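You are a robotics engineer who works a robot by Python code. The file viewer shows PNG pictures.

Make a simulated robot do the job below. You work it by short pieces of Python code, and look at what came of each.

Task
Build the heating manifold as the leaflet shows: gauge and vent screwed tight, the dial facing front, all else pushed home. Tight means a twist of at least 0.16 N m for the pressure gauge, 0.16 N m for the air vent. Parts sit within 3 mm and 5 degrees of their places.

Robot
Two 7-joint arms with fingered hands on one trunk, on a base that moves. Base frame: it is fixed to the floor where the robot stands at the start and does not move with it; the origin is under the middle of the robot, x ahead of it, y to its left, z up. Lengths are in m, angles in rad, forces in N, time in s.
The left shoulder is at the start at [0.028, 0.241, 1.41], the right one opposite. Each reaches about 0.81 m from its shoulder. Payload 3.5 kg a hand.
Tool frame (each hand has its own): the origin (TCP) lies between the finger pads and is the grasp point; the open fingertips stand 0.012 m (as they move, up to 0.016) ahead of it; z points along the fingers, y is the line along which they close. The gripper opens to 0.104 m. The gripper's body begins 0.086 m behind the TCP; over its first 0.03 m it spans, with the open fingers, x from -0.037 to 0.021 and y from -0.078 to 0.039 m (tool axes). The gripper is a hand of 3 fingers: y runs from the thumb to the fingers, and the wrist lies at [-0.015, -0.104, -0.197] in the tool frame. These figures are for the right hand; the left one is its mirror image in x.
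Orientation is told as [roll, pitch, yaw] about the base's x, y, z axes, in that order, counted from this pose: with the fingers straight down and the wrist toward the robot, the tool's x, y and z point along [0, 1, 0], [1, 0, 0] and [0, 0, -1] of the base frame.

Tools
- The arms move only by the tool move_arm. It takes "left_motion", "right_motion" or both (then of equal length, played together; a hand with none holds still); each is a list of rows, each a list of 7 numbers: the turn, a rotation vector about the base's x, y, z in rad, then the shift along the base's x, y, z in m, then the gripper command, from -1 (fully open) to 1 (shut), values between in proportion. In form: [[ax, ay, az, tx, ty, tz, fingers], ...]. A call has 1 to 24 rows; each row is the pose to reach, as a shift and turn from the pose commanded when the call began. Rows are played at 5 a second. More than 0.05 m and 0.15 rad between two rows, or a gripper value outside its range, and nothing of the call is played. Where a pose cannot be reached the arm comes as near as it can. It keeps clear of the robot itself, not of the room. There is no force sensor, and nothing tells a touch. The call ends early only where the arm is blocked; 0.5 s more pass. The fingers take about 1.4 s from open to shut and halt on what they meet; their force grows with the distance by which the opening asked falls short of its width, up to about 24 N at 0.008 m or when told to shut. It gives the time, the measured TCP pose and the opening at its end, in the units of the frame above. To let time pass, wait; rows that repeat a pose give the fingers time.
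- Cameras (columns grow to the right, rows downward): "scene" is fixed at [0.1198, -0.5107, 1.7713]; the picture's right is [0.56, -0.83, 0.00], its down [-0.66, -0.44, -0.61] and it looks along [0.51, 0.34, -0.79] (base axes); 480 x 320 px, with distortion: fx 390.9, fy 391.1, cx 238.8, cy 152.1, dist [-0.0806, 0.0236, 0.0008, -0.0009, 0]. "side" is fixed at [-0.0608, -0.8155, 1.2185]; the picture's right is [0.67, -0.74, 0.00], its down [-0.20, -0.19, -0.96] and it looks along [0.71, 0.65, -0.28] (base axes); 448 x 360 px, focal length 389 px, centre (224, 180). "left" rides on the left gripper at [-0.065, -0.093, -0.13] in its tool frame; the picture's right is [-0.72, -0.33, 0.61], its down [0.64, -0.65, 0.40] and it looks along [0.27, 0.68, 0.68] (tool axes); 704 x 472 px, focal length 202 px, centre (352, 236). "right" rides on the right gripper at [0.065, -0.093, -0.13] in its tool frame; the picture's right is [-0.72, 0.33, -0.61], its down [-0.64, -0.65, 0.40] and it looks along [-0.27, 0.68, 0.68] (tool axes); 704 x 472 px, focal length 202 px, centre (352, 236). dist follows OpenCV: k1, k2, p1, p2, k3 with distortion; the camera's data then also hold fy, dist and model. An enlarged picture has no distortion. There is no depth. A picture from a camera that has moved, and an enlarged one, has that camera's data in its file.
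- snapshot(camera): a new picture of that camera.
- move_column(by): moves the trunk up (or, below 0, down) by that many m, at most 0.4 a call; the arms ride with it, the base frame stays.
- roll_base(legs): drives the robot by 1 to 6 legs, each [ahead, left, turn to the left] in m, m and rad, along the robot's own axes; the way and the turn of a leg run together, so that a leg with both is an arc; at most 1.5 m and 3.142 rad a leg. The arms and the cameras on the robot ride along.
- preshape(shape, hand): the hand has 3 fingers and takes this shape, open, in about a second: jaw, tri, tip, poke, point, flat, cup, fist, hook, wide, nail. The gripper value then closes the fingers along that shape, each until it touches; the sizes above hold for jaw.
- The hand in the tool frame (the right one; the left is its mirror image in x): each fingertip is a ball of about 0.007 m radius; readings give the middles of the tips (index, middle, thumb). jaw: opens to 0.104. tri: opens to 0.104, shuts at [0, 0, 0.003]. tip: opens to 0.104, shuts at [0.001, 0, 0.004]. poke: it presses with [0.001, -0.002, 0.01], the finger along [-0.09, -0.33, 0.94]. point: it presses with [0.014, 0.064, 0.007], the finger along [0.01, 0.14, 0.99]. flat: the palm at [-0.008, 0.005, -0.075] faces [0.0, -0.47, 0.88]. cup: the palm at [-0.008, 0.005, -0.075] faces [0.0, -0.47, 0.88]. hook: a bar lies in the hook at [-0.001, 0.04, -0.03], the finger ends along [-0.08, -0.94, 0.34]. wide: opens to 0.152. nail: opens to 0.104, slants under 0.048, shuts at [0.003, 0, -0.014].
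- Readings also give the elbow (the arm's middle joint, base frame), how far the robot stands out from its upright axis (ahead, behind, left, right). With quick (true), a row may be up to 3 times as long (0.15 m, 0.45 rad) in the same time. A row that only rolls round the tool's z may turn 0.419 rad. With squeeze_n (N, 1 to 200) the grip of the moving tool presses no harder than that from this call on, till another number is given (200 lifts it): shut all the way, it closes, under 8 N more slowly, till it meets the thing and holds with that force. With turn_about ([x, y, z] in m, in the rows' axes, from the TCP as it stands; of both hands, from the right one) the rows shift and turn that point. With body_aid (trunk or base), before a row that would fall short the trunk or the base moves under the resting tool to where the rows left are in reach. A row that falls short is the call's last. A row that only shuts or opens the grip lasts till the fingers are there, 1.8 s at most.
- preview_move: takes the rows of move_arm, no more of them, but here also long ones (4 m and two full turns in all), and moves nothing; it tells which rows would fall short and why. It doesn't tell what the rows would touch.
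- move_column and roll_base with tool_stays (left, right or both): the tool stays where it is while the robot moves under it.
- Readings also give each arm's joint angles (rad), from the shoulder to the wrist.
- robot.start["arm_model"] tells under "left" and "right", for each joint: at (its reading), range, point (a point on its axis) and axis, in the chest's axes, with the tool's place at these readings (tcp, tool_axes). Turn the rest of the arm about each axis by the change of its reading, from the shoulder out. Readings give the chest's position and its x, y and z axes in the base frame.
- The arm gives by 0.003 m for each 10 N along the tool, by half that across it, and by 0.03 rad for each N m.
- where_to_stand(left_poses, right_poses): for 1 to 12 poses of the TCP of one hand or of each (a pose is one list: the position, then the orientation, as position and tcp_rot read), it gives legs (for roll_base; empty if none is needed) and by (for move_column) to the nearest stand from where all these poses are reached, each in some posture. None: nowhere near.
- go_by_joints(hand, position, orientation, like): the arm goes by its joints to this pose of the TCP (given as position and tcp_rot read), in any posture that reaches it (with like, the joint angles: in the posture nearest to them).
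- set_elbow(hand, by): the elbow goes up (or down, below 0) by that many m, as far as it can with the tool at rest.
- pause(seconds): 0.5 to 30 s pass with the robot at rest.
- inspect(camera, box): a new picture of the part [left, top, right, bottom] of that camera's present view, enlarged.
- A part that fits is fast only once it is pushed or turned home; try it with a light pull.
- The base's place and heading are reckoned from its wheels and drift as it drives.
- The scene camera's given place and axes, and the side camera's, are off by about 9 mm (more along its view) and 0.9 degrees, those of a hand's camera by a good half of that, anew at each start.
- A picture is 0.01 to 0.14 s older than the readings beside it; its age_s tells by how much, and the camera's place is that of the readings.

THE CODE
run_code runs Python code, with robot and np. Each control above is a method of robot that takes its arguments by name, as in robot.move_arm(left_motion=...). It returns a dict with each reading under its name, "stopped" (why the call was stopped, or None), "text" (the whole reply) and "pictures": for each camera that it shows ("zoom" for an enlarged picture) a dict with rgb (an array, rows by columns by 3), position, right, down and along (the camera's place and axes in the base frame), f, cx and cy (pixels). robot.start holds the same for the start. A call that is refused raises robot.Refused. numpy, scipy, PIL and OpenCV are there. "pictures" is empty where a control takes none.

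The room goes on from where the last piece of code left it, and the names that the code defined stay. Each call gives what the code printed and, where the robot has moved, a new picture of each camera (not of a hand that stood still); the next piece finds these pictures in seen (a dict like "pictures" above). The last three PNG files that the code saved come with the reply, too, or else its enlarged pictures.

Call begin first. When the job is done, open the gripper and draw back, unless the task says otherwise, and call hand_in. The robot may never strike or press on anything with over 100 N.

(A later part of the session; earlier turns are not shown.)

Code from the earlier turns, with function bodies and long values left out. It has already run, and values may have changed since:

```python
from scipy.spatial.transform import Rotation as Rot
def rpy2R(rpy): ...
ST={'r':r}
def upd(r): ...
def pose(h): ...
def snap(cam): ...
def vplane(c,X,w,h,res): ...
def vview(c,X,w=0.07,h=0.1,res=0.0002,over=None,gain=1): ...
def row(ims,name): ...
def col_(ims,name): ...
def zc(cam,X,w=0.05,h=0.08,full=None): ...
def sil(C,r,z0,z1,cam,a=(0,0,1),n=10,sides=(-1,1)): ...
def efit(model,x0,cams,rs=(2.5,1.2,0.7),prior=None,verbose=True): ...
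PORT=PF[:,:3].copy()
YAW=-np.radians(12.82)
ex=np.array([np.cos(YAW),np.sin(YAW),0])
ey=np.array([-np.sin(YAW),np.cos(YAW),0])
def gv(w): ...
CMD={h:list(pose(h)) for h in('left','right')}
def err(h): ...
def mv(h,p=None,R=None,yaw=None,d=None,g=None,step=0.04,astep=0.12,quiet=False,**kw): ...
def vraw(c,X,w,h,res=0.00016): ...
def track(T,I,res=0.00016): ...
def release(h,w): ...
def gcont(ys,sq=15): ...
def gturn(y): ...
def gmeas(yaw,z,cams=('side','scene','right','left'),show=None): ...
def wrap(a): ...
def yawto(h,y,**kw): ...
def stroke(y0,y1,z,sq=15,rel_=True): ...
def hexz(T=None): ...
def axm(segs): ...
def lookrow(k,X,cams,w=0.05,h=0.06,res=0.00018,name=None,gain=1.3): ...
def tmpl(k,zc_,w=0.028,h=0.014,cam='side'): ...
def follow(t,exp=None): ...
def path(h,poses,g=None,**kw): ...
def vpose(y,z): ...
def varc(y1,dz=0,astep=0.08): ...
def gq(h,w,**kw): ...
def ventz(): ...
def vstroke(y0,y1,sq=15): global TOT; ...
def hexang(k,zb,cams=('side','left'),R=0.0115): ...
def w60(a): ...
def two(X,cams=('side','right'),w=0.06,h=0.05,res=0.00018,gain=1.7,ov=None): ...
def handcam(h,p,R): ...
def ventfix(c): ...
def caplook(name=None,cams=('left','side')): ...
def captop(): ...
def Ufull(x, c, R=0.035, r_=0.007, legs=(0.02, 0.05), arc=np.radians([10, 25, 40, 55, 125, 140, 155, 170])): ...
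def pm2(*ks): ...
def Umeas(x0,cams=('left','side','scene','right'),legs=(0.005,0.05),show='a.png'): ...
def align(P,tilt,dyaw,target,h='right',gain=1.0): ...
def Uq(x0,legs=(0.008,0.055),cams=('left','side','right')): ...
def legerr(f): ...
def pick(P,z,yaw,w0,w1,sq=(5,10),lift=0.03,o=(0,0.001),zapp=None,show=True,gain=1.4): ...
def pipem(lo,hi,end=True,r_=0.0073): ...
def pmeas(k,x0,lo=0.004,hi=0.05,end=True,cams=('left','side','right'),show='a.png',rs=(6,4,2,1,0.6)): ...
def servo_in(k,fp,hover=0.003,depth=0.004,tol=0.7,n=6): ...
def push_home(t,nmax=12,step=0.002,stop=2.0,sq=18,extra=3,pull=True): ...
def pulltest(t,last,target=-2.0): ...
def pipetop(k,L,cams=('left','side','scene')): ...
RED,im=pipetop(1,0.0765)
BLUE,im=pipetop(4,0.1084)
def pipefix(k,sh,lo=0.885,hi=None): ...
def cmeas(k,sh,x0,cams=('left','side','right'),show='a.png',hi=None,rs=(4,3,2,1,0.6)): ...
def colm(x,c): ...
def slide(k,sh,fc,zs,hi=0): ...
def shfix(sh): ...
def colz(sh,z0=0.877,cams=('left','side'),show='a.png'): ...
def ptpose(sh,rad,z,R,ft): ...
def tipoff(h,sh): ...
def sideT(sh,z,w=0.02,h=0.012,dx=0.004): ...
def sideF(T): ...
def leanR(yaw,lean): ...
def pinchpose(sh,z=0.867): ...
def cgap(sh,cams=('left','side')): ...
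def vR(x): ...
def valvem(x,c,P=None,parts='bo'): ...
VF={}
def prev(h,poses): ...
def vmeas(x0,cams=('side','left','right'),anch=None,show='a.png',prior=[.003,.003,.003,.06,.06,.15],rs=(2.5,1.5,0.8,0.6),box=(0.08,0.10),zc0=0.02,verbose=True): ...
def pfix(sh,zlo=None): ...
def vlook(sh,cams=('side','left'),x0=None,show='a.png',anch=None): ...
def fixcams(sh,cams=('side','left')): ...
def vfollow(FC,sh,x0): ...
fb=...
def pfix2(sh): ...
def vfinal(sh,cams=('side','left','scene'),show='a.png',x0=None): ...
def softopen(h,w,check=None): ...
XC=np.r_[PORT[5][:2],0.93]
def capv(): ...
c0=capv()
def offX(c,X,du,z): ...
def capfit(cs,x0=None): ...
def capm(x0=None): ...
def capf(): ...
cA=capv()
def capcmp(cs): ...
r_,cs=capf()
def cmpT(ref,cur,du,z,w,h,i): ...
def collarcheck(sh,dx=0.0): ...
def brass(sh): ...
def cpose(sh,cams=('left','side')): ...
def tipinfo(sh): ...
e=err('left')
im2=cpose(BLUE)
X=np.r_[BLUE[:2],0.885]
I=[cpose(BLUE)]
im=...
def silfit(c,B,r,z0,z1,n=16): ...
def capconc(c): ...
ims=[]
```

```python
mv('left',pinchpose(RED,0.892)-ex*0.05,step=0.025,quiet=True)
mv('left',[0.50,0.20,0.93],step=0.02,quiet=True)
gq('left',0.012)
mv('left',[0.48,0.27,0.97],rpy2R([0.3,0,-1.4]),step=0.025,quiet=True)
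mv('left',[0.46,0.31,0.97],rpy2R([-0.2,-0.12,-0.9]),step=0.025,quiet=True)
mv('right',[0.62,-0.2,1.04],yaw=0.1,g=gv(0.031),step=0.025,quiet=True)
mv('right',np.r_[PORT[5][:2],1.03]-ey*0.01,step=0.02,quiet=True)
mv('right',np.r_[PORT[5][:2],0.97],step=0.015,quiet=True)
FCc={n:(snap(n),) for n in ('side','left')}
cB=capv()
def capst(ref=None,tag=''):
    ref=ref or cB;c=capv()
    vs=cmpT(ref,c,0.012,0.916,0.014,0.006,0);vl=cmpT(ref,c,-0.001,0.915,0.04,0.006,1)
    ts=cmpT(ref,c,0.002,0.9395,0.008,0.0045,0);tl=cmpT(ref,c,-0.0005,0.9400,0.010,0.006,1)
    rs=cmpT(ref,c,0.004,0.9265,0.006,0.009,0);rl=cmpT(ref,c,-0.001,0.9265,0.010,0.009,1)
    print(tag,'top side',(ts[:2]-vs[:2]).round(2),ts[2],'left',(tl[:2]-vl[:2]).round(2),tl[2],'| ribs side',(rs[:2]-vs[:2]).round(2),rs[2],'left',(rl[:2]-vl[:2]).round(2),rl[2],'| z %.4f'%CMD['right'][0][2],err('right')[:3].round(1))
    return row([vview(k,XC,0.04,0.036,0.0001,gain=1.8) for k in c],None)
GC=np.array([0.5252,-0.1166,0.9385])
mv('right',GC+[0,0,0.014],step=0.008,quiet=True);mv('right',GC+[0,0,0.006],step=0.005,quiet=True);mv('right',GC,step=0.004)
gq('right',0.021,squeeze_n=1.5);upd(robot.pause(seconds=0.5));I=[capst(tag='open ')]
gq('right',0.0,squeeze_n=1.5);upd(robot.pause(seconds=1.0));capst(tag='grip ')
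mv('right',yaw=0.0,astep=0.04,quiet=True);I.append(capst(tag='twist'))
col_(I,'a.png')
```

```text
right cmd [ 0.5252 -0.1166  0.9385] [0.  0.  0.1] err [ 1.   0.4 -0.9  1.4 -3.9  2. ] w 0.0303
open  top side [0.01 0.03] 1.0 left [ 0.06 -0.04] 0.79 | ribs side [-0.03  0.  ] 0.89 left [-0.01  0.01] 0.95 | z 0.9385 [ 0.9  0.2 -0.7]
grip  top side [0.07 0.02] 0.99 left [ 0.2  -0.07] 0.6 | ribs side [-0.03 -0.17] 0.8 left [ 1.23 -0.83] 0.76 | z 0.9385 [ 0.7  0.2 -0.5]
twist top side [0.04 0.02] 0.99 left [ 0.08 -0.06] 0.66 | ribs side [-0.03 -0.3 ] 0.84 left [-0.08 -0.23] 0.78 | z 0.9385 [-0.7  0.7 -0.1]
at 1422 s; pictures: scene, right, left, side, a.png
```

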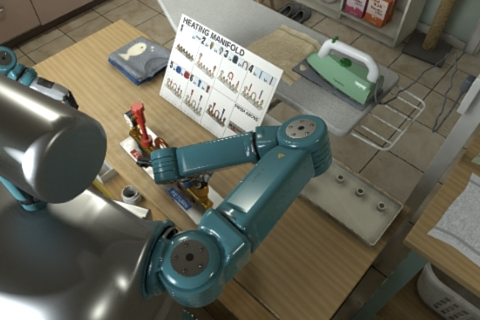

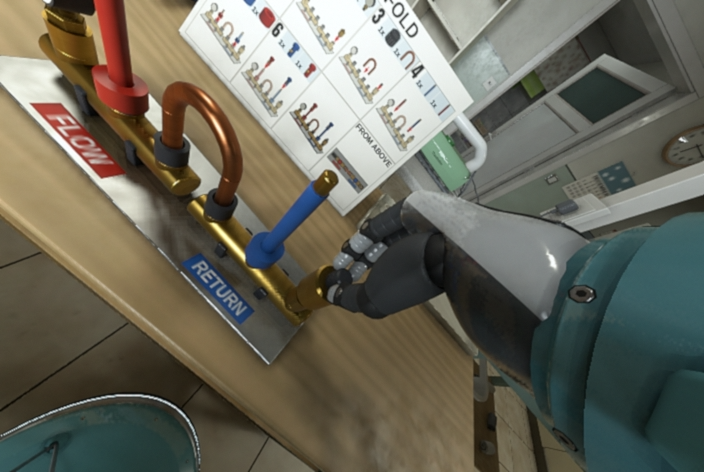

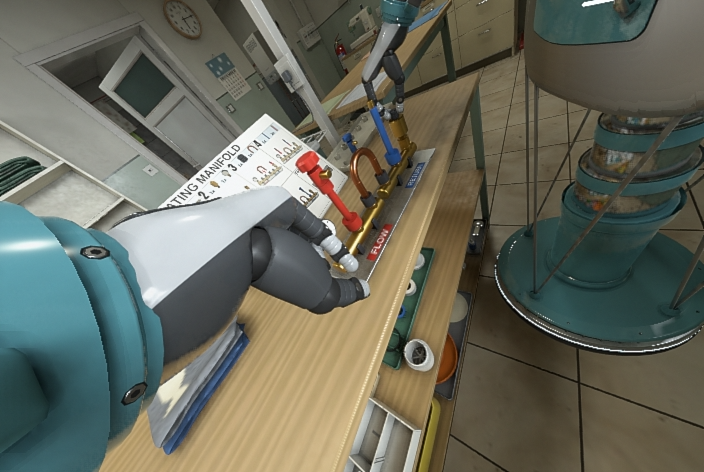

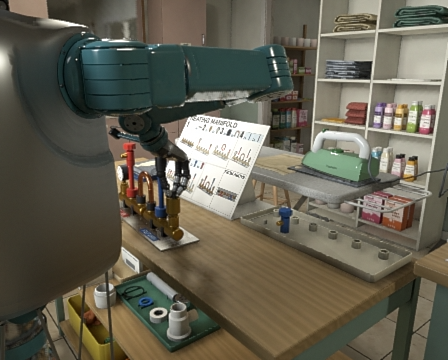

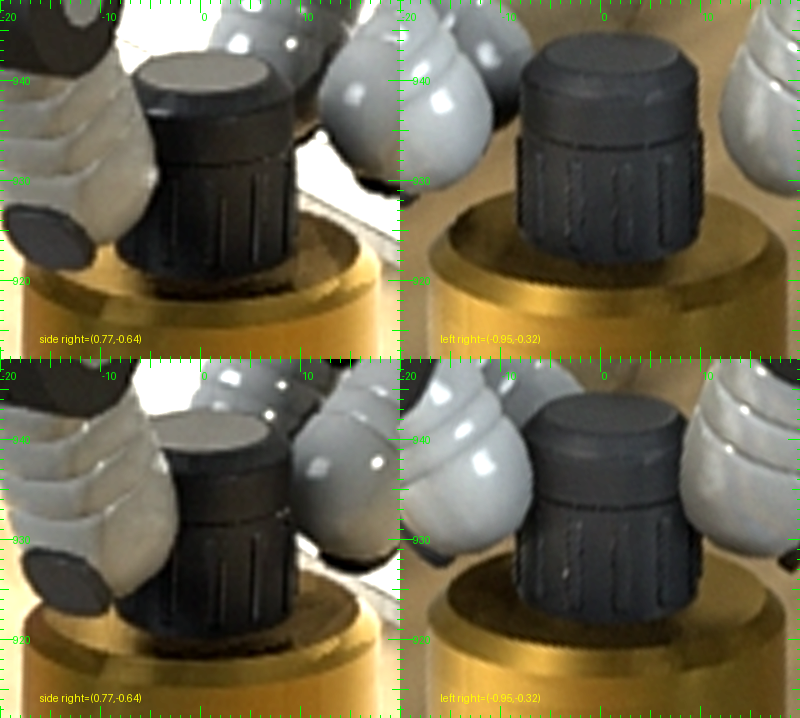

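```python
print(ST['r']['right_grip_width'],ST['r']['right_fingertips'])
mv('right',yaw=-0.2,astep=0.04,quiet=True);I=[capst(tag='twist-')]
mv('right',yaw=0.1,astep=0.04,quiet=True);capst(tag='twist0')
for d in ([0.0015,0,0],[-0.003,0,0],[0.0015,0.0015,0],[0,-0.003,0],[0,0.0015,0]):
    mv('right',d=d,step=0.001,quiet=True);im=capst(tag='nudge ')
I.append(im);col_(I,'a.png')
```

```text
0.0086 [[0.0093, 0.013, 0.0043], [-0.0081, 0.013, 0.0043], [-0.0013, -0.0138, 0.0042]]
twist- top side [ 0.   -0.01] 1.0 left [-0.06  0.02] 0.81 | ribs side [-0.12 -0.58] 0.75 left [-0.19 -0.73] 0.86 | z 0.9385 [-0.5  0.3 -0.1]
twist0 top side [0.   0.02] 0.99 left [ 0.26 -0.09] 0.66 | ribs side [-0.08 -0.38] 0.82 left [-0.09 -0.25] 0.83 | z 0.9385 [ 0.7 -0.7  0.8]
nudge  top side [-0.01  0.02] 0.99 left [ 0.15 -0.05] 0.65 | ribs side [-0.08  0.06] 0.79 left [ 0.05 -0.31] 0.8 | z 0.9385 [-0.4 -0.5  0.9]
nudge  top side [-0.05  0.01] 0.99 left [ 0.51 -0.12] 0.61 | ribs side [-0.06  0.03] 0.82 left [ 1.28 -1.29] 0.69 | z 0.9385 [ 1.4 -0.2 -0.5]
nudge  top side [-0.01  0.04] 0.99 left [ 0.25 -0.1 ] 0.61 | ribs side [-0.06 -0.59] 0.78 left [ 2.14 -1.16] 0.75 | z 0.9385 [-1.8  0.1  0. ]
nudge  top side [-0.07 -0.01] 0.99 left [ 0.33 -0.04] 0.61 | ribs side [-0.07  0.03] 0.77 left [ 1.86 -1.02] 0.75 | z 0.9385 [-0.1  0.3  0.7]
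nudge  top side [0.04 0.02] 0.99 left [ 0.13 -0.06] 0.63 | ribs side [-0.08 -0.05] 0.71 left [ 1.38 -0.54] 0.79 | z 0.9385 [-0.2 -0.2  0.2]
at 1429 s; pictures: scene, right, side, a.png
```

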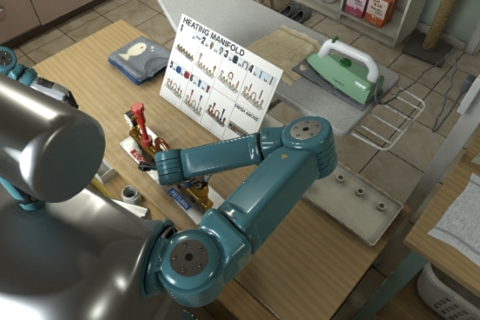

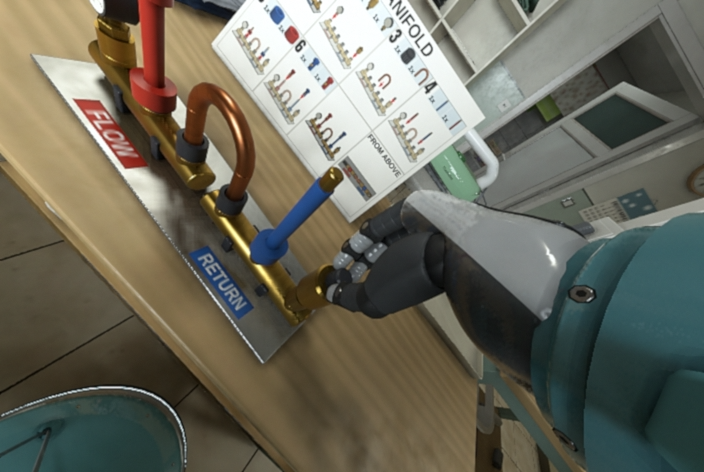

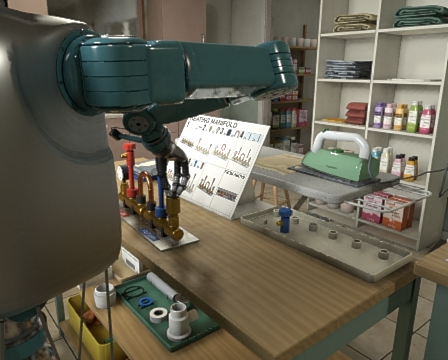

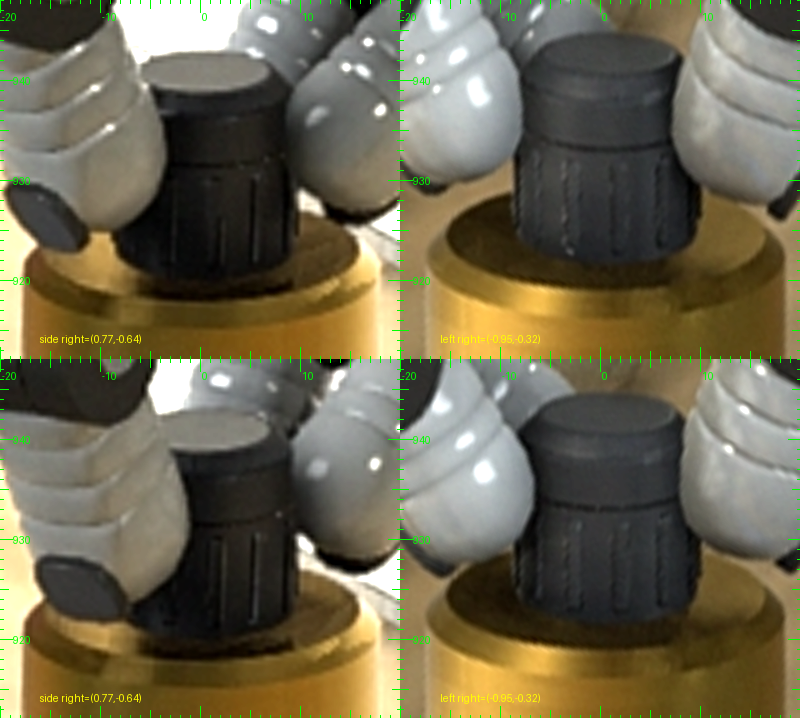

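```python
gq('right',0.032);print(ST['r']['right_grip_width'])
mv('right',d=[0,0,0.028],step=0.006,quiet=True);im=capst(tag='released')
mv('right',d=[0,0,0.07],step=0.015,quiet=True)
mv('right',[0.62,-0.2,1.04],yaw=0.3,g=gv(0.052),step=0.025,quiet=True)
gq('right',0.052,squeeze_n=6)
mv('right',[0.73,-0.28,0.99],step=0.03,quiet=True)
PV=(VF['bluevalve'][:2]+fb[:2])/2
mv('right',np.r_[PV,0.93],step=0.02,quiet=True)
pick(PV,0.8635,0.3,0.052,0.040,sq=(5,12),lift=0.03,o=(0,0.0002),zapp=0.89)
f,_=vmeas([*PV,0.835,0,0,-0.18],cams=('side','left'),show='b.png')
p,R=pose('right');VT=R.T@(f[:3]-p);print('in tool',VT)
```

```text
0.0311
released top side [0.   0.04] 1.0 left [-0.03 -0.01] 0.95 | ribs side [-0.01  0.03] 0.94 left [0.   0.07] 0.98 | z 0.9665 [ 0.1 -0.2 -0.2]
right cmd [ 0.7688 -0.2888  0.8626] [0.  0.  0.3] err [ 0.4  0.1 -0.2 -3.5  1.   0. ] w 0.0512
right grip 0.0289 [[0.009, 0.0224, 0.004], [-0.0082, 0.0229, 0.0036], [0.0001, -0.0228, 0.0031]] [0.769, -0.2887, 0.8623] [-0.001, 0.002, 0.3] [] None
right grip 0.0283 [[0.009, 0.0224, 0.004], [-0.0088, 0.0215, 0.0042], [0.0003, -0.0221, 0.0037]] [0.769, -0.2885, 0.8624] [-0.001, 0.002, 0.3] [] None
right cmd [ 0.7688 -0.2888  0.8926] [0.  0.  0.3] err [ 0.8  0.9 -0.3 -1.5  1.6  0. ] w 0.0282
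[[0.009, 0.0224, 0.004], [-0.0088, 0.0215, 0.0042], [0.0003, -0.0221, 0.0037]]
fit [ 0.7693 -0.2896  0.8354  0.0009  0.0039 -0.1742] n 162 / 164 med mm 0.14 inl 0.65
in tool [-0.0015 -0.0007  0.0569]
at 1446 s; pictures: scene, right, side, a.png, b.png
```

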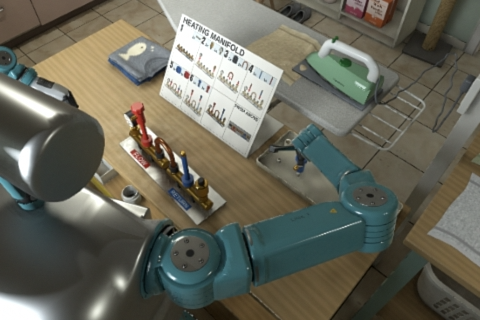

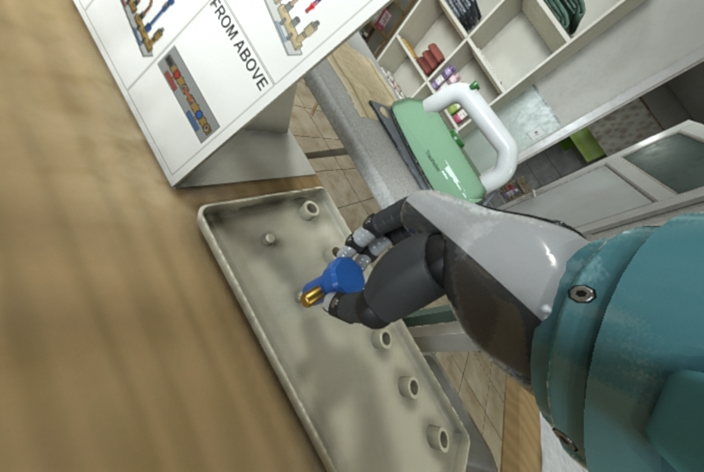

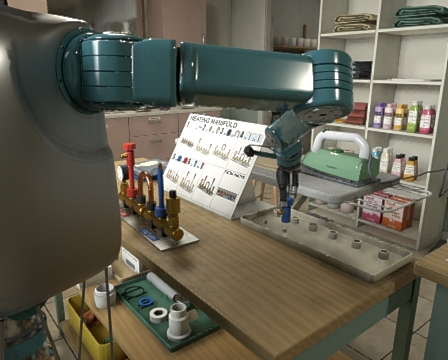

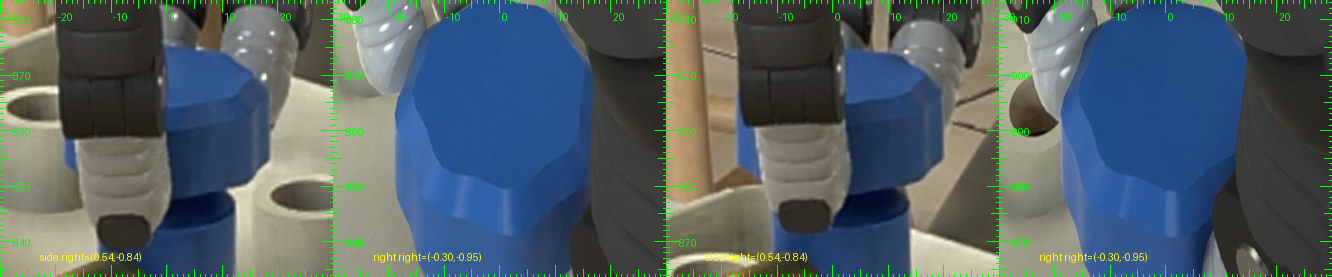

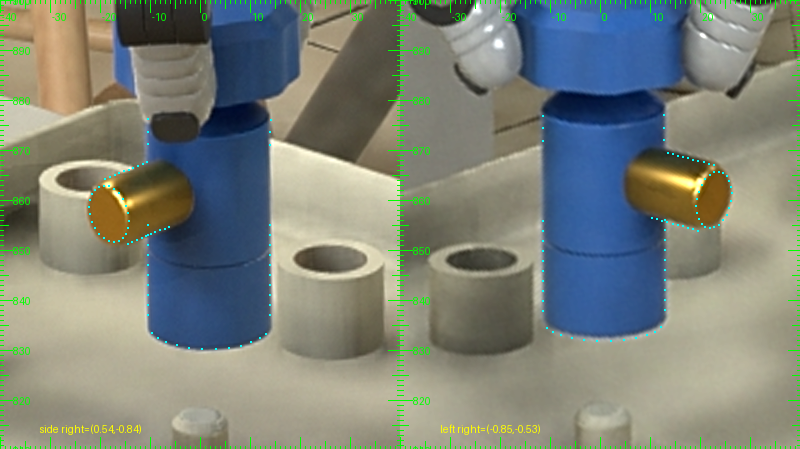

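```python
prev('right',[([0.765,-0.285,0.95],0.3),([0.70,-0.24,1.05],0.25),([0.62,-0.13,1.085],0.25),([*BLUE[:2],1.085],0.25),([*BLUE[:2],1.03],0.25)])
mv('right',[0.765,-0.285,0.95],step=0.012,quiet=True)
mv('right',[0.70,-0.24,1.05],yaw=0.25,step=0.02,quiet=True)
mv('right',[0.62,-0.13,1.085],step=0.02,quiet=True)
Rc=CMD['right'][1]
mv('right',np.r_[BLUE[:2],1.025]-Rc@VT,step=0.015)
mv('right',np.r_[BLUE[:2],1.008]-Rc@VT,step=0.006)
print(ST['r']['right_fingertips'],BLUE)
f,im=vlook(BLUE,show=None)
row([im],'a.png')
```

```text
every row is in reach
right fingertips at the last pose, as now bent (base frame): [[0.559, -0.038, 1.026], [0.564, -0.055, 1.026], [0.519, -0.057, 1.027]]
right cmd [ 0.5401 -0.0506  1.0819] [0.   0.   0.25] err [-0.   0.2 -0.6 -4.1 -4.1  1. ] w 0.0279
right cmd [ 0.5401 -0.0506  1.0649] [0.   0.   0.25] err [-0.4  1.1 -0.6 -2.2 -3.7  2. ] w 0.0279
[[0.009, 0.0224, 0.004], [-0.0088, 0.0215, 0.0042], [-0.0006, -0.0217, 0.0033]] [ 0.5398 -0.0522  0.9819 -0.0019  0.002 ]
valve off mm [0.88 1.55] bottom above shoulder 26.6 tilt [0.005 0.005] dyaw 0.001 | err [-0.4  1.1 -0.6 -2.2 -3.7  2. ]
at 1455 s; pictures: scene, right, side, a.png
```

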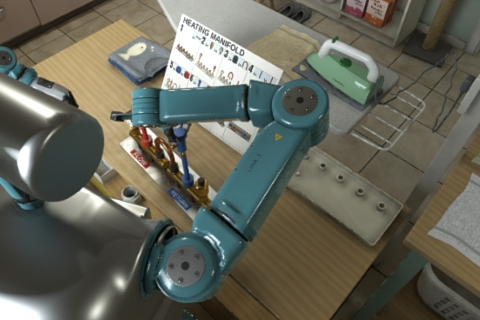

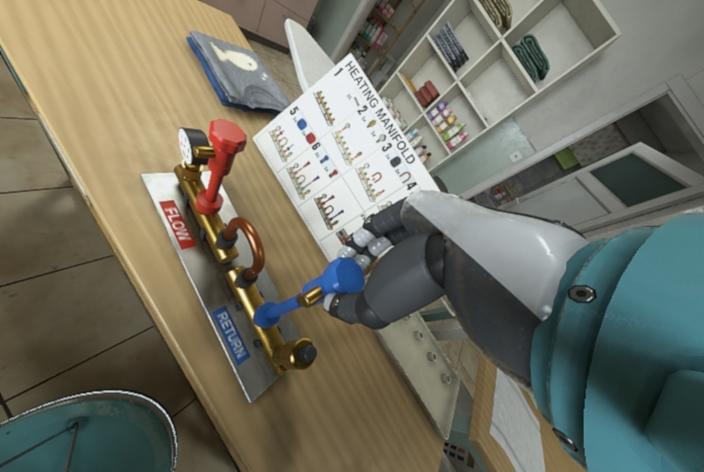

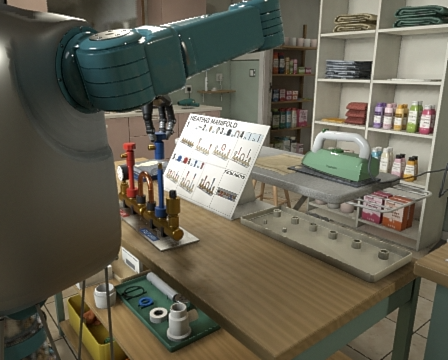

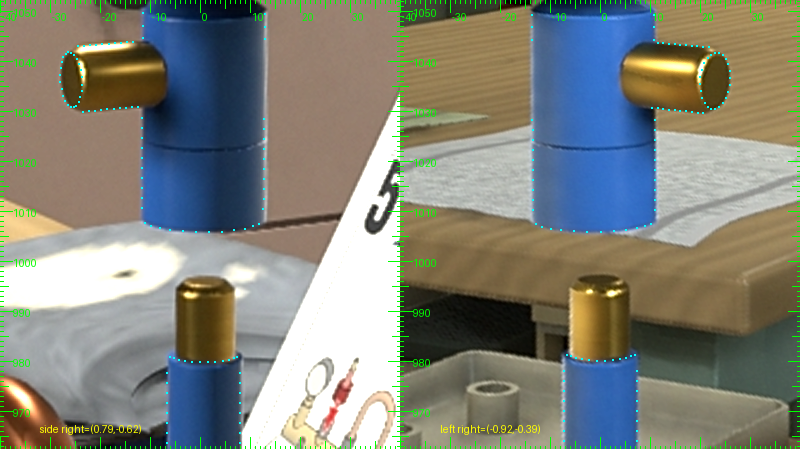

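```python
align(f[:3],f[3:5],f[5]-YAW,np.r_[BLUE[:2],BLUE[2]+0.020])
f,im=vlook(BLUE,show=None,x0=np.r_[BLUE[:2],BLUE[2]+0.020,0,0,YAW])
mv('right',d=np.r_[(BLUE[:2]-f[:2])*0.7,-0.003],step=0.0015,quiet=True)
f,im=vlook(BLUE,show=None,x0=np.r_[BLUE[:2],f[2]-0.003,0,0,YAW])
row([im],'a.png')
```

```text
right cmd [ 0.5389 -0.0519  1.0584] [-0.006 -0.004  0.249] err [-0.3 -0.6 -0.4  2.7  1.5  2.6] w 0.0279
valve off mm [-0.66 -0.55] bottom above shoulder 20.0 tilt [-0.001  0.006] dyaw 0.003 | err [-0.3 -0.6 -0.4  2.7  1.5  2.6]
valve off mm [-0.33  0.83] bottom above shoulder 17.1 tilt [-0.006  0.008] dyaw -0.000 | err [ 0.2 -0.5  0.5  2.7  1.5  2.6]
at 1457 s; pictures: scene, right, side, a.png
```

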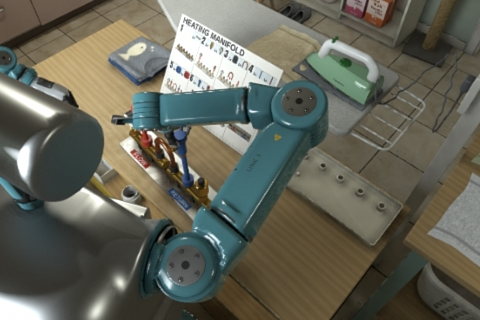

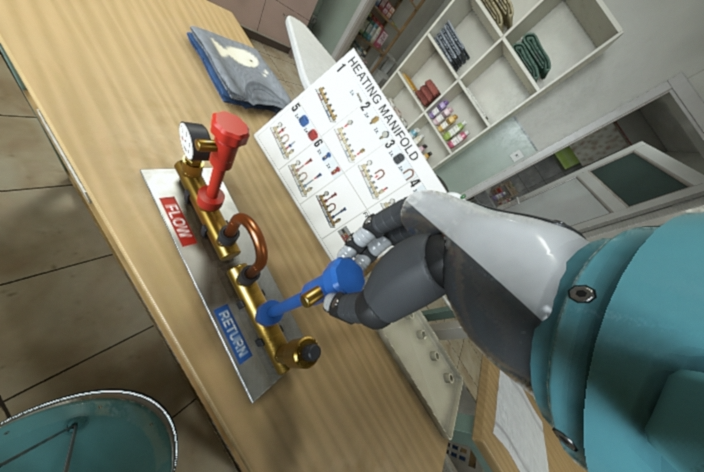

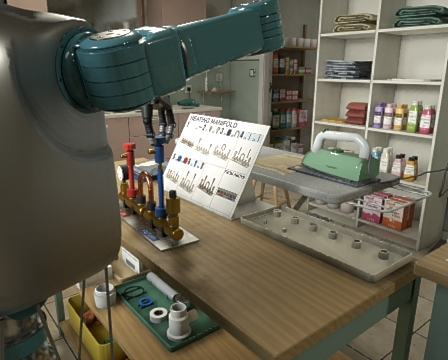

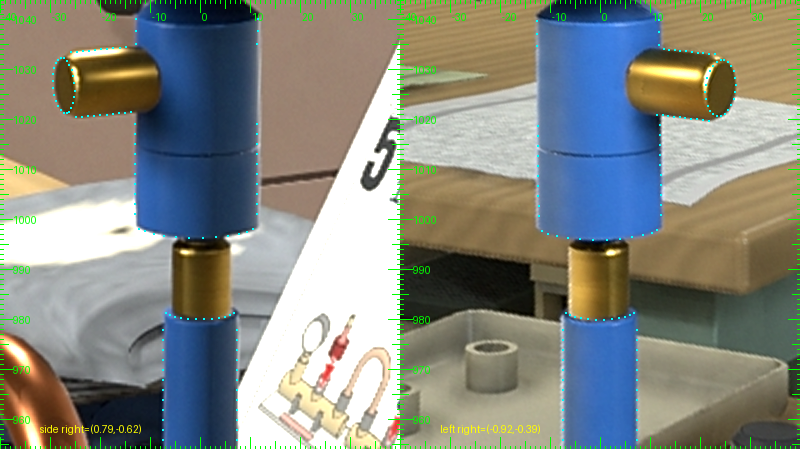

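```python
FB=fixcams(BLUE)
f,im=vfollow(FB,BLUE,f)
mv('right',d=[0.0002,-0.0003,-0.002],step=0.001,quiet=True);f,im=vfollow(FB,BLUE,f-np.r_[0,0,0.0015,0,0,0])
for i in range(6):
    z0=f[2];mv('right',d=[0,0,-0.002],step=0.001,quiet=True)
    f,im=vfollow(FB,BLUE,f-np.r_[0,0,0.0014,0,0,0])
    if z0-f[2]<0.0006 and err('right')[2]>1.2: print('held up');break
row([im],'a.png')
```

```text
valve off [-0.37  0.86] above shoulder 17.13 tilt [-0.006  0.009] dyaw 0.004 | cmd z 1.0554 err [ 0.2 -0.5  0.5  2.7  1.5  2.6]
valve off [ 0.42 -0.52] above shoulder 15.54 tilt [-0.017 -0.001] dyaw -0.014 | cmd z 1.0534 err [ 1.1 -0.1  1.3  2.7  1.5  2.6]
valve off [0.29 0.2 ] above shoulder 13.16 tilt [-0.031  0.001] dyaw -0.010 | cmd z 1.0514 err [-0.3  0.4  1.5  2.7  1.5  2.6]
valve off [ 0.32 -0.07] above shoulder 10.33 tilt [-0.022 -0.001] dyaw 0.006 | cmd z 1.0494 err [-0.1  1.1 -0.8  2.7  1.5  2.6]
valve off [0.52 0.14] above shoulder 8.11 tilt [-0.018  0.   ] dyaw 0.008 | cmd z 1.0474 err [-0.1  0.4 -1.   2.7  1.5  2.6]
valve off [ 0.46 -0.25] above shoulder 6.57 tilt [-0.005  0.001] dyaw 0.003 | cmd z 1.0454 err [-0.5 -0.6 -0.8  2.7  1.5  2.6]
valve off [ 0.47 -0.27] above shoulder 4.38 tilt [-0.009  0.004] dyaw 0.008 | cmd z 1.0434 err [ 1.   0.4 -0.8  2.7  1.5  1.6]
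valve off [ 0.45 -0.36] above shoulder 3.29 tilt [-0.013  0.004] dyaw 0.008 | cmd z 1.0414 err [ 0.1 -1.4 -0.5  2.7  1.5  2.6]
at 1462 s; pictures: scene, right, side, a.png
```

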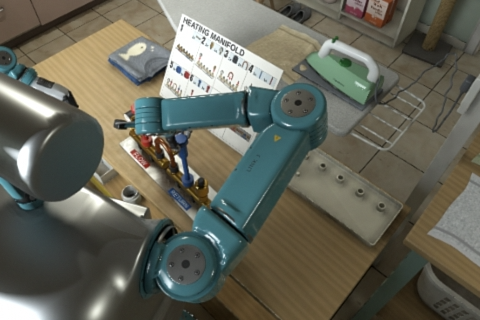

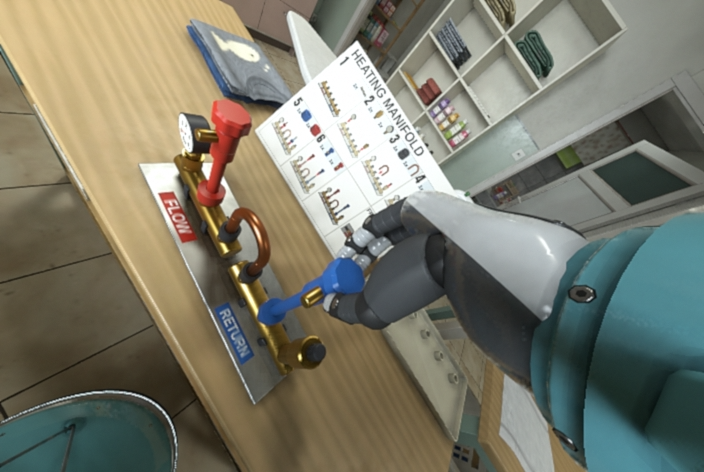

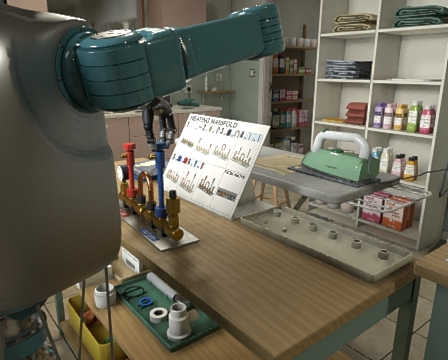

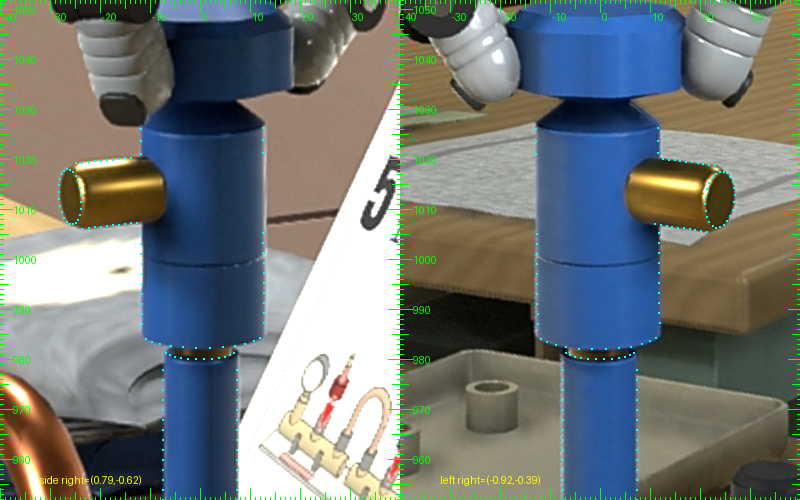

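```python
mv('right',d=[-0.0004,0.0003,-0.001],step=0.001,quiet=True);f,im=vfollow(FB,BLUE,f-np.r_[0,0,0.0007,0,0,0])
for i in range(11):
    mv('right',d=[0,0,-0.001],step=0.001,quiet=True);f,im=vfollow(FB,BLUE,f-np.r_[0,0,0.0004,0,0,0])
    if err('right')[2]>3.8: break
row([im],'a.png');print(ST['r']['right_fingertips'])
```

```text
valve off [ 0.09 -0.34] above shoulder 1.60 tilt [-0.002  0.   ] dyaw 0.007 | cmd z 1.0404 err [-0.2 -1.2  0.4  2.7  1.5  2.6]
valve off [0.8  0.26] above shoulder 0.36 tilt [-0.001 -0.018] dyaw 0.009 | cmd z 1.0394 err [0.6 0.1 0.1 0.8 1.  2.5]
valve off [ 0.3  -0.13] above shoulder -0.23 tilt [-0.006 -0.004] dyaw -0.003 | cmd z 1.0384 err [ 0.8 -1.5  1.1  2.7  1.5  2.6]
valve off [0.09 0.39] above shoulder -0.83 tilt [-0.017 -0.007] dyaw -0.007 | cmd z 1.0374 err [-0.4 -0.   0.8  3.2 -0.5  1.6]
valve off [0.01 0.28] above shoulder -0.81 tilt [-0.018 -0.004] dyaw -0.009 | cmd z 1.0364 err [-0.3  0.1  1.8  3.2 -0.5  2.6]
valve off [0.17 0.46] above shoulder -0.71 tilt [-0.009  0.005] dyaw -0.010 | cmd z 1.0354 err [-0.7 -1.2  1.3  3.2 -0.5  2.6]
valve off [0.45 0.81] above shoulder -0.67 tilt [-0.003  0.004] dyaw -0.007 | cmd z 1.0344 err [-0.5 -1.   1.9  7.4 -0.4  3.6]
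valve off [0.54 0.96] above shoulder -0.67 tilt [0.003 0.004] dyaw -0.002 | cmd z 1.0334 err [-0.5 -1.   2.9  7.4 -0.4  3.6]
valve off [0.54 0.92] above shoulder -0.71 tilt [-0.003  0.005] dyaw -0.007 | cmd z 1.0324 err [ 0.8 -0.5  5.3  5.4 -0.9  3.6]
[[0.0092, 0.0215, 0.0046], [-0.0095, 0.0215, 0.0025], [-0.0002, -0.0217, 0.0029]]
at 1467 s; pictures: scene, right, side, a.png
```

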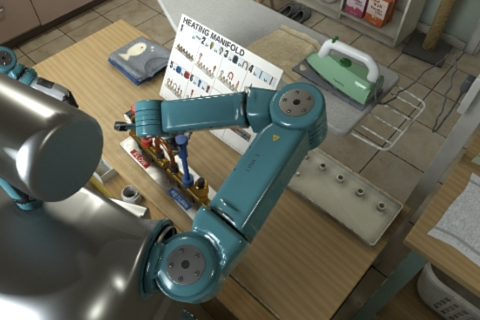

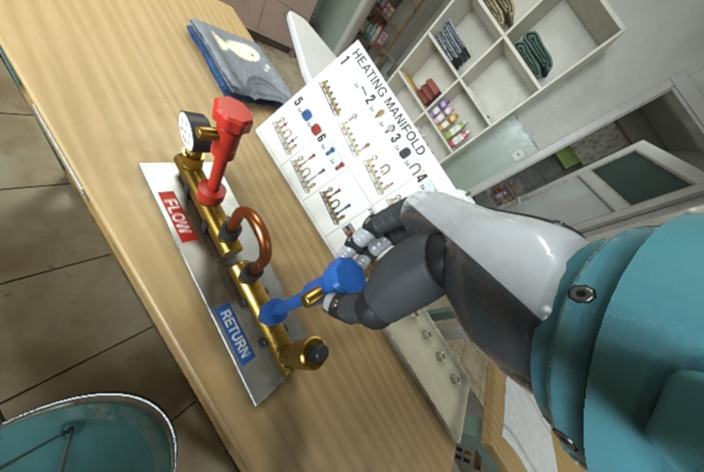

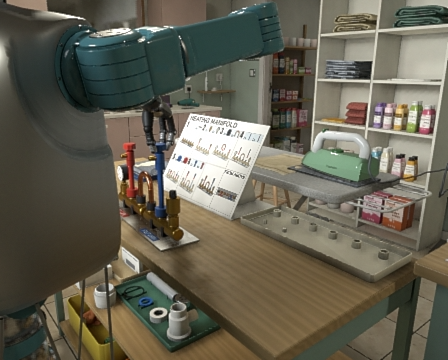

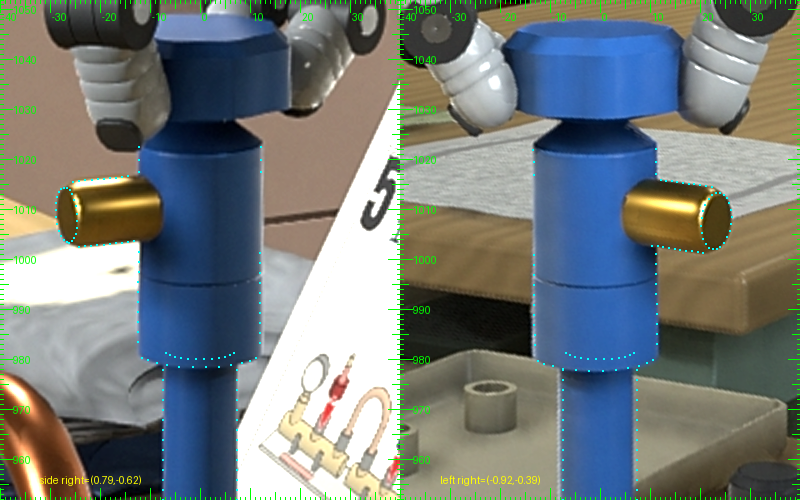

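```python
for dz in (0.0015,0.0015,0.0012):
    mv('right',d=[0,0,dz],step=0.001,quiet=True);f,im=vfollow(FB,BLUE,f)
for sq in (8,5,3,1.5):
    gq('right',0.0,squeeze_n=sq);upd(robot.pause(seconds=0.5))
print('soft');f,im=vfollow(FB,BLUE,f)
p,R=CMD['right']
for a in (0.05,-0.05,0.0):
    mv('right',R=Rot.from_rotvec([0,0,a]).as_matrix()@R,astep=0.025,quiet=True);print('twist',a);f,im=vfollow(FB,BLUE,f)
row([im],'a.png')
```

```text
valve off [0.42 1.06] above shoulder -0.69 tilt [0.001 0.004] dyaw -0.004 | cmd z 1.0339 err [ 0.6 -0.2  3.9  3.5 -1.4  0.6]
valve off [0.24 0.59] above shoulder -0.68 tilt [-0.004  0.004] dyaw -0.009 | cmd z 1.0354 err [ 0.6 -0.5  2.8  3.   0.5  0.6]
valve off [0.12 0.3 ] above shoulder -0.56 tilt [-0.011  0.005] dyaw -0.009 | cmd z 1.0366 err [-0.3 -1.   1.2  3.5  2.7  2.6]
soft
valve off [0.04 0.24] above shoulder -0.46 tilt [-0.007  0.004] dyaw -0.006 | cmd z 1.0366 err [-0.1 -0.8  0.9  3.9  0.8  4.6]
twist 0.05
valve off [0.   0.23] above shoulder -0.52 tilt [-0.008  0.005] dyaw -0.008 | cmd z 1.0366 err [ 0.7 -0.1  0.7  5.5 -0.7 -6.4]
twist -0.05
valve off [0.43 0.97] above shoulder -0.45 tilt [ 0.025 -0.006] dyaw -0.008 | cmd z 1.0366 err [ 0.4  0.1  0.5  7.5 -1.8  3.6]
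twist 0.0
valve off [0.5  0.97] above shoulder -0.50 tilt [ 0.009 -0.005] dyaw 0.003 | cmd z 1.0366 err [ 0.4  0.2  0.5  6.4 -0.7 -9.4]
at 1475 s; pictures: scene, side, a.png
```

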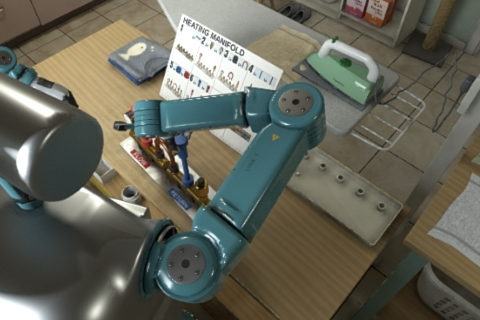

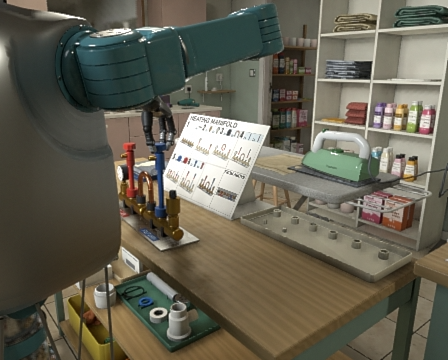

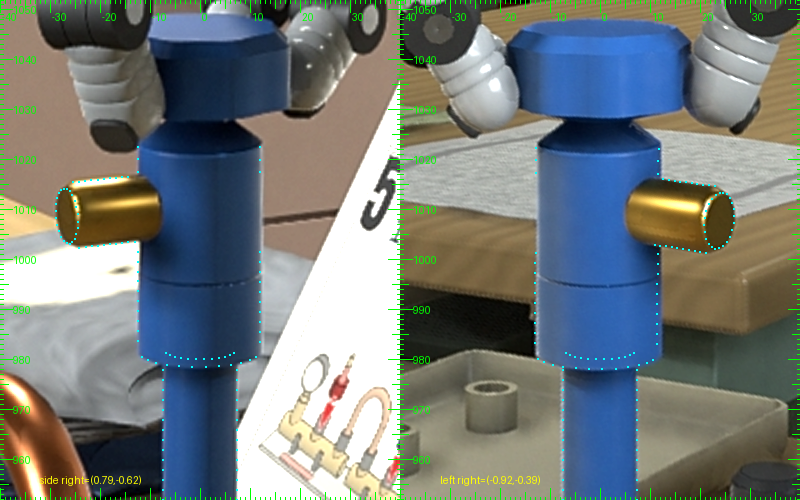

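```python
gq('right',0.052);print(ST['r']['right_grip_width'])
mv('right',d=[0,0,0.025],step=0.006,quiet=True)
mv('right',d=[0,0,0.03],step=0.015,quiet=True)
f,im=vfollow(FB,BLUE,np.r_[BLUE[:2],BLUE[2]-0.0005,0,0,YAW])
print('blue');fB,imB=vfinal(BLUE,('side','left'),None);vfinal(BLUE,('side','left','scene'),None)
print('red');fR,imR=vfinal(RED,('side','left'),None)
cpose(RED);cpose(BLUE)
row([imB,imR],'a.png')
```

```text
0.0494
valve off [0.52 0.81] above shoulder -0.45 tilt [ 0.018 -0.008] dyaw -0.016 | cmd z 1.0916 err [ 0.7 -0.2 -0.8  6.6 -1.7 -7.4]
blue
valve off [0.48 1.03] above shoulder -0.84 tilt [ 0.03  -0.005] dyaw 0.001
valve off [-0.02 -0.03] above shoulder -0.84 tilt [-0.002  0.005] dyaw -0.017
red
valve off [ 0.18 -0.13] above shoulder -0.58 tilt [-0.001  0.005] dyaw 0.005
   collar (side shift, gap) [[0.02, 5.63], [-0.21, 4.73]] err [-0.4 -1.7  1.8  0.2  1.4  0.9]
   collar (side shift, gap) [[-0.06, 5.56], [-0.16, 4.87]] err [-0.4 -1.7  1.8  0.2  1.4  0.9]
at 1479 s; pictures: scene, right, side, a.png
```

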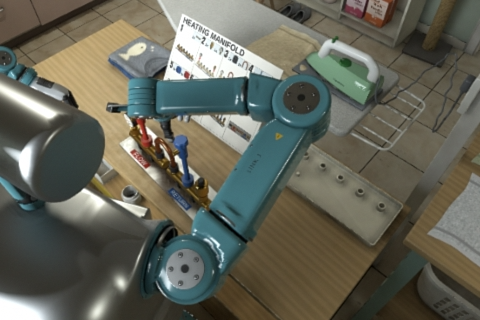

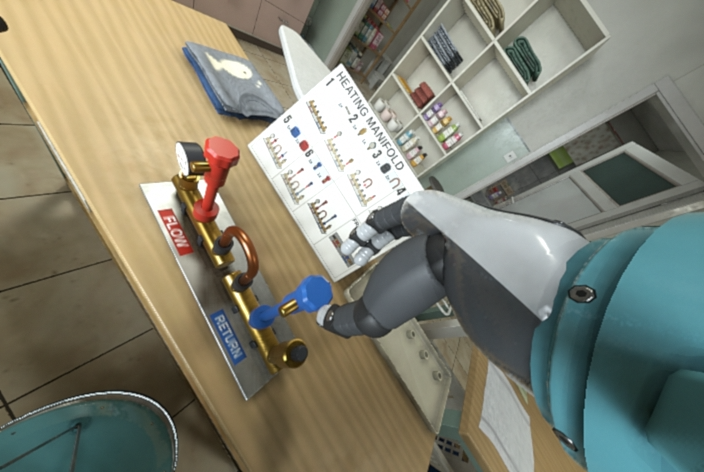

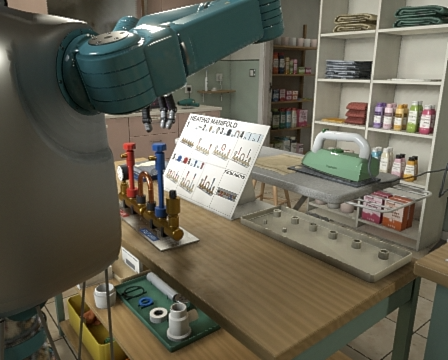

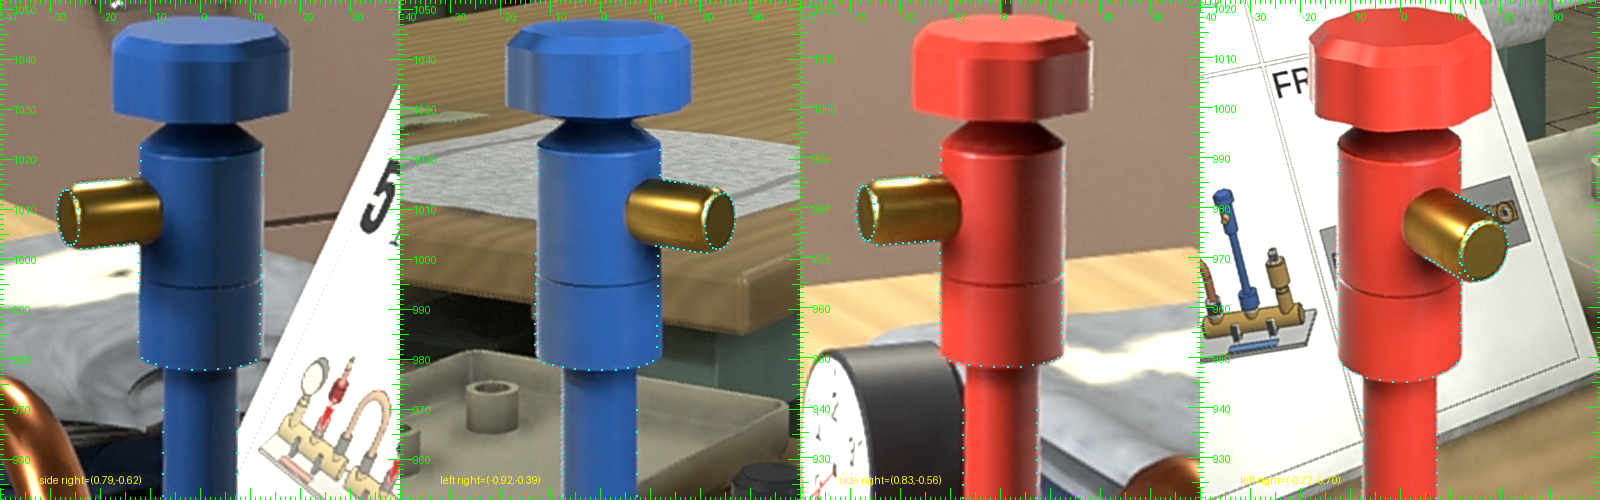

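```python
fullS=snap('side');XO=np.r_[BLUE[:2],BLUE[2]+0.0295]-ex*0.026;XB=np.r_[BLUE[:2],BLUE[2]+0.001]
def sideS(): return zc('side',np.r_[BLUE[:2],BLUE[2]+0.02],0.08,0.1,full=fullS)
s0=sideS();TO=vraw(s0,XO,0.014,0.016,0.0001);TB=vraw(s0,XB,0.03,0.012,0.0001)
def outl(tag=''):
    s=sideS();print(tag,'outlet',track(TO,vraw(s,XO,0.026,0.022,0.0001),0.0001).round(2),'foot',track(TB,vraw(s,XB,0.035,0.017,0.0001),0.0001).round(2),err('right').round(1));return s
GB=np.r_[BLUE[:2],1.0392]+np.array([-0.0003,0.0003,0])
mv('right',GB+[0,0,0.02],yaw=0.25,step=0.015,quiet=True);mv('right',GB+[0,0,0.007],step=0.006,quiet=True);mv('right',GB,step=0.004)
gq('right',0.040,squeeze_n=1.5);upd(robot.pause(seconds=0.5));outl('open')
gq('right',0.0,squeeze_n=1.5);upd(robot.pause(seconds=1.0));outl('grip');print(ST['r']['right_grip_width'],ST['r']['right_fingertips'])
mv('right',yaw=0.35,astep=0.03,quiet=True);outl('+0.1')
mv('right',yaw=0.45,astep=0.03,quiet=True);s=outl('+0.2');print(ST['r']['right_fingertips'])
row([vview(k,np.r_[BLUE[:2],BLUE[2]+0.03],0.08,0.09,0.0002,gain=1.4) for k in (s0,s)],'a.png')
```

```text
right cmd [ 0.5395 -0.0519  1.0392] [0.   0.   0.25] err [-1.1 -0.5 -0.9 -0.4 -6.3  2. ] w 0.0497
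open outlet [ 0.   -0.05  1.  ] foot [-0. -0.  1.] [-1.1 -0.5 -0.7  3.7 -6.3  1. ]
grip outlet [-0.17 -0.15  1.  ] foot [-0.03 -0.01  1.  ] [-0.  -0.5 -1.   1.5 -5.8  1. ]
0.0301 [[0.0092, 0.0222, 0.0037], [-0.0087, 0.0232, 0.0036], [0.0, -0.0243, 0.0029]]
+0.1 outlet [-0.19 -0.11  1.  ] foot [-0.04 -0.    1.  ] [ 0.3 -0.5 -1.  -3.8 -1.4 -4. ]
+0.2 outlet [-0.14 -0.1   0.99] foot [-0.04  0.01  1.  ] [ 0.6 -0.2 -0.4  0.   2.2 -3. ]
[[0.0089, 0.0216, 0.004], [-0.0094, 0.0216, 0.0038], [0.0011, -0.0239, 0.0024]]
at 1487 s; pictures: scene, right, side, a.png
```

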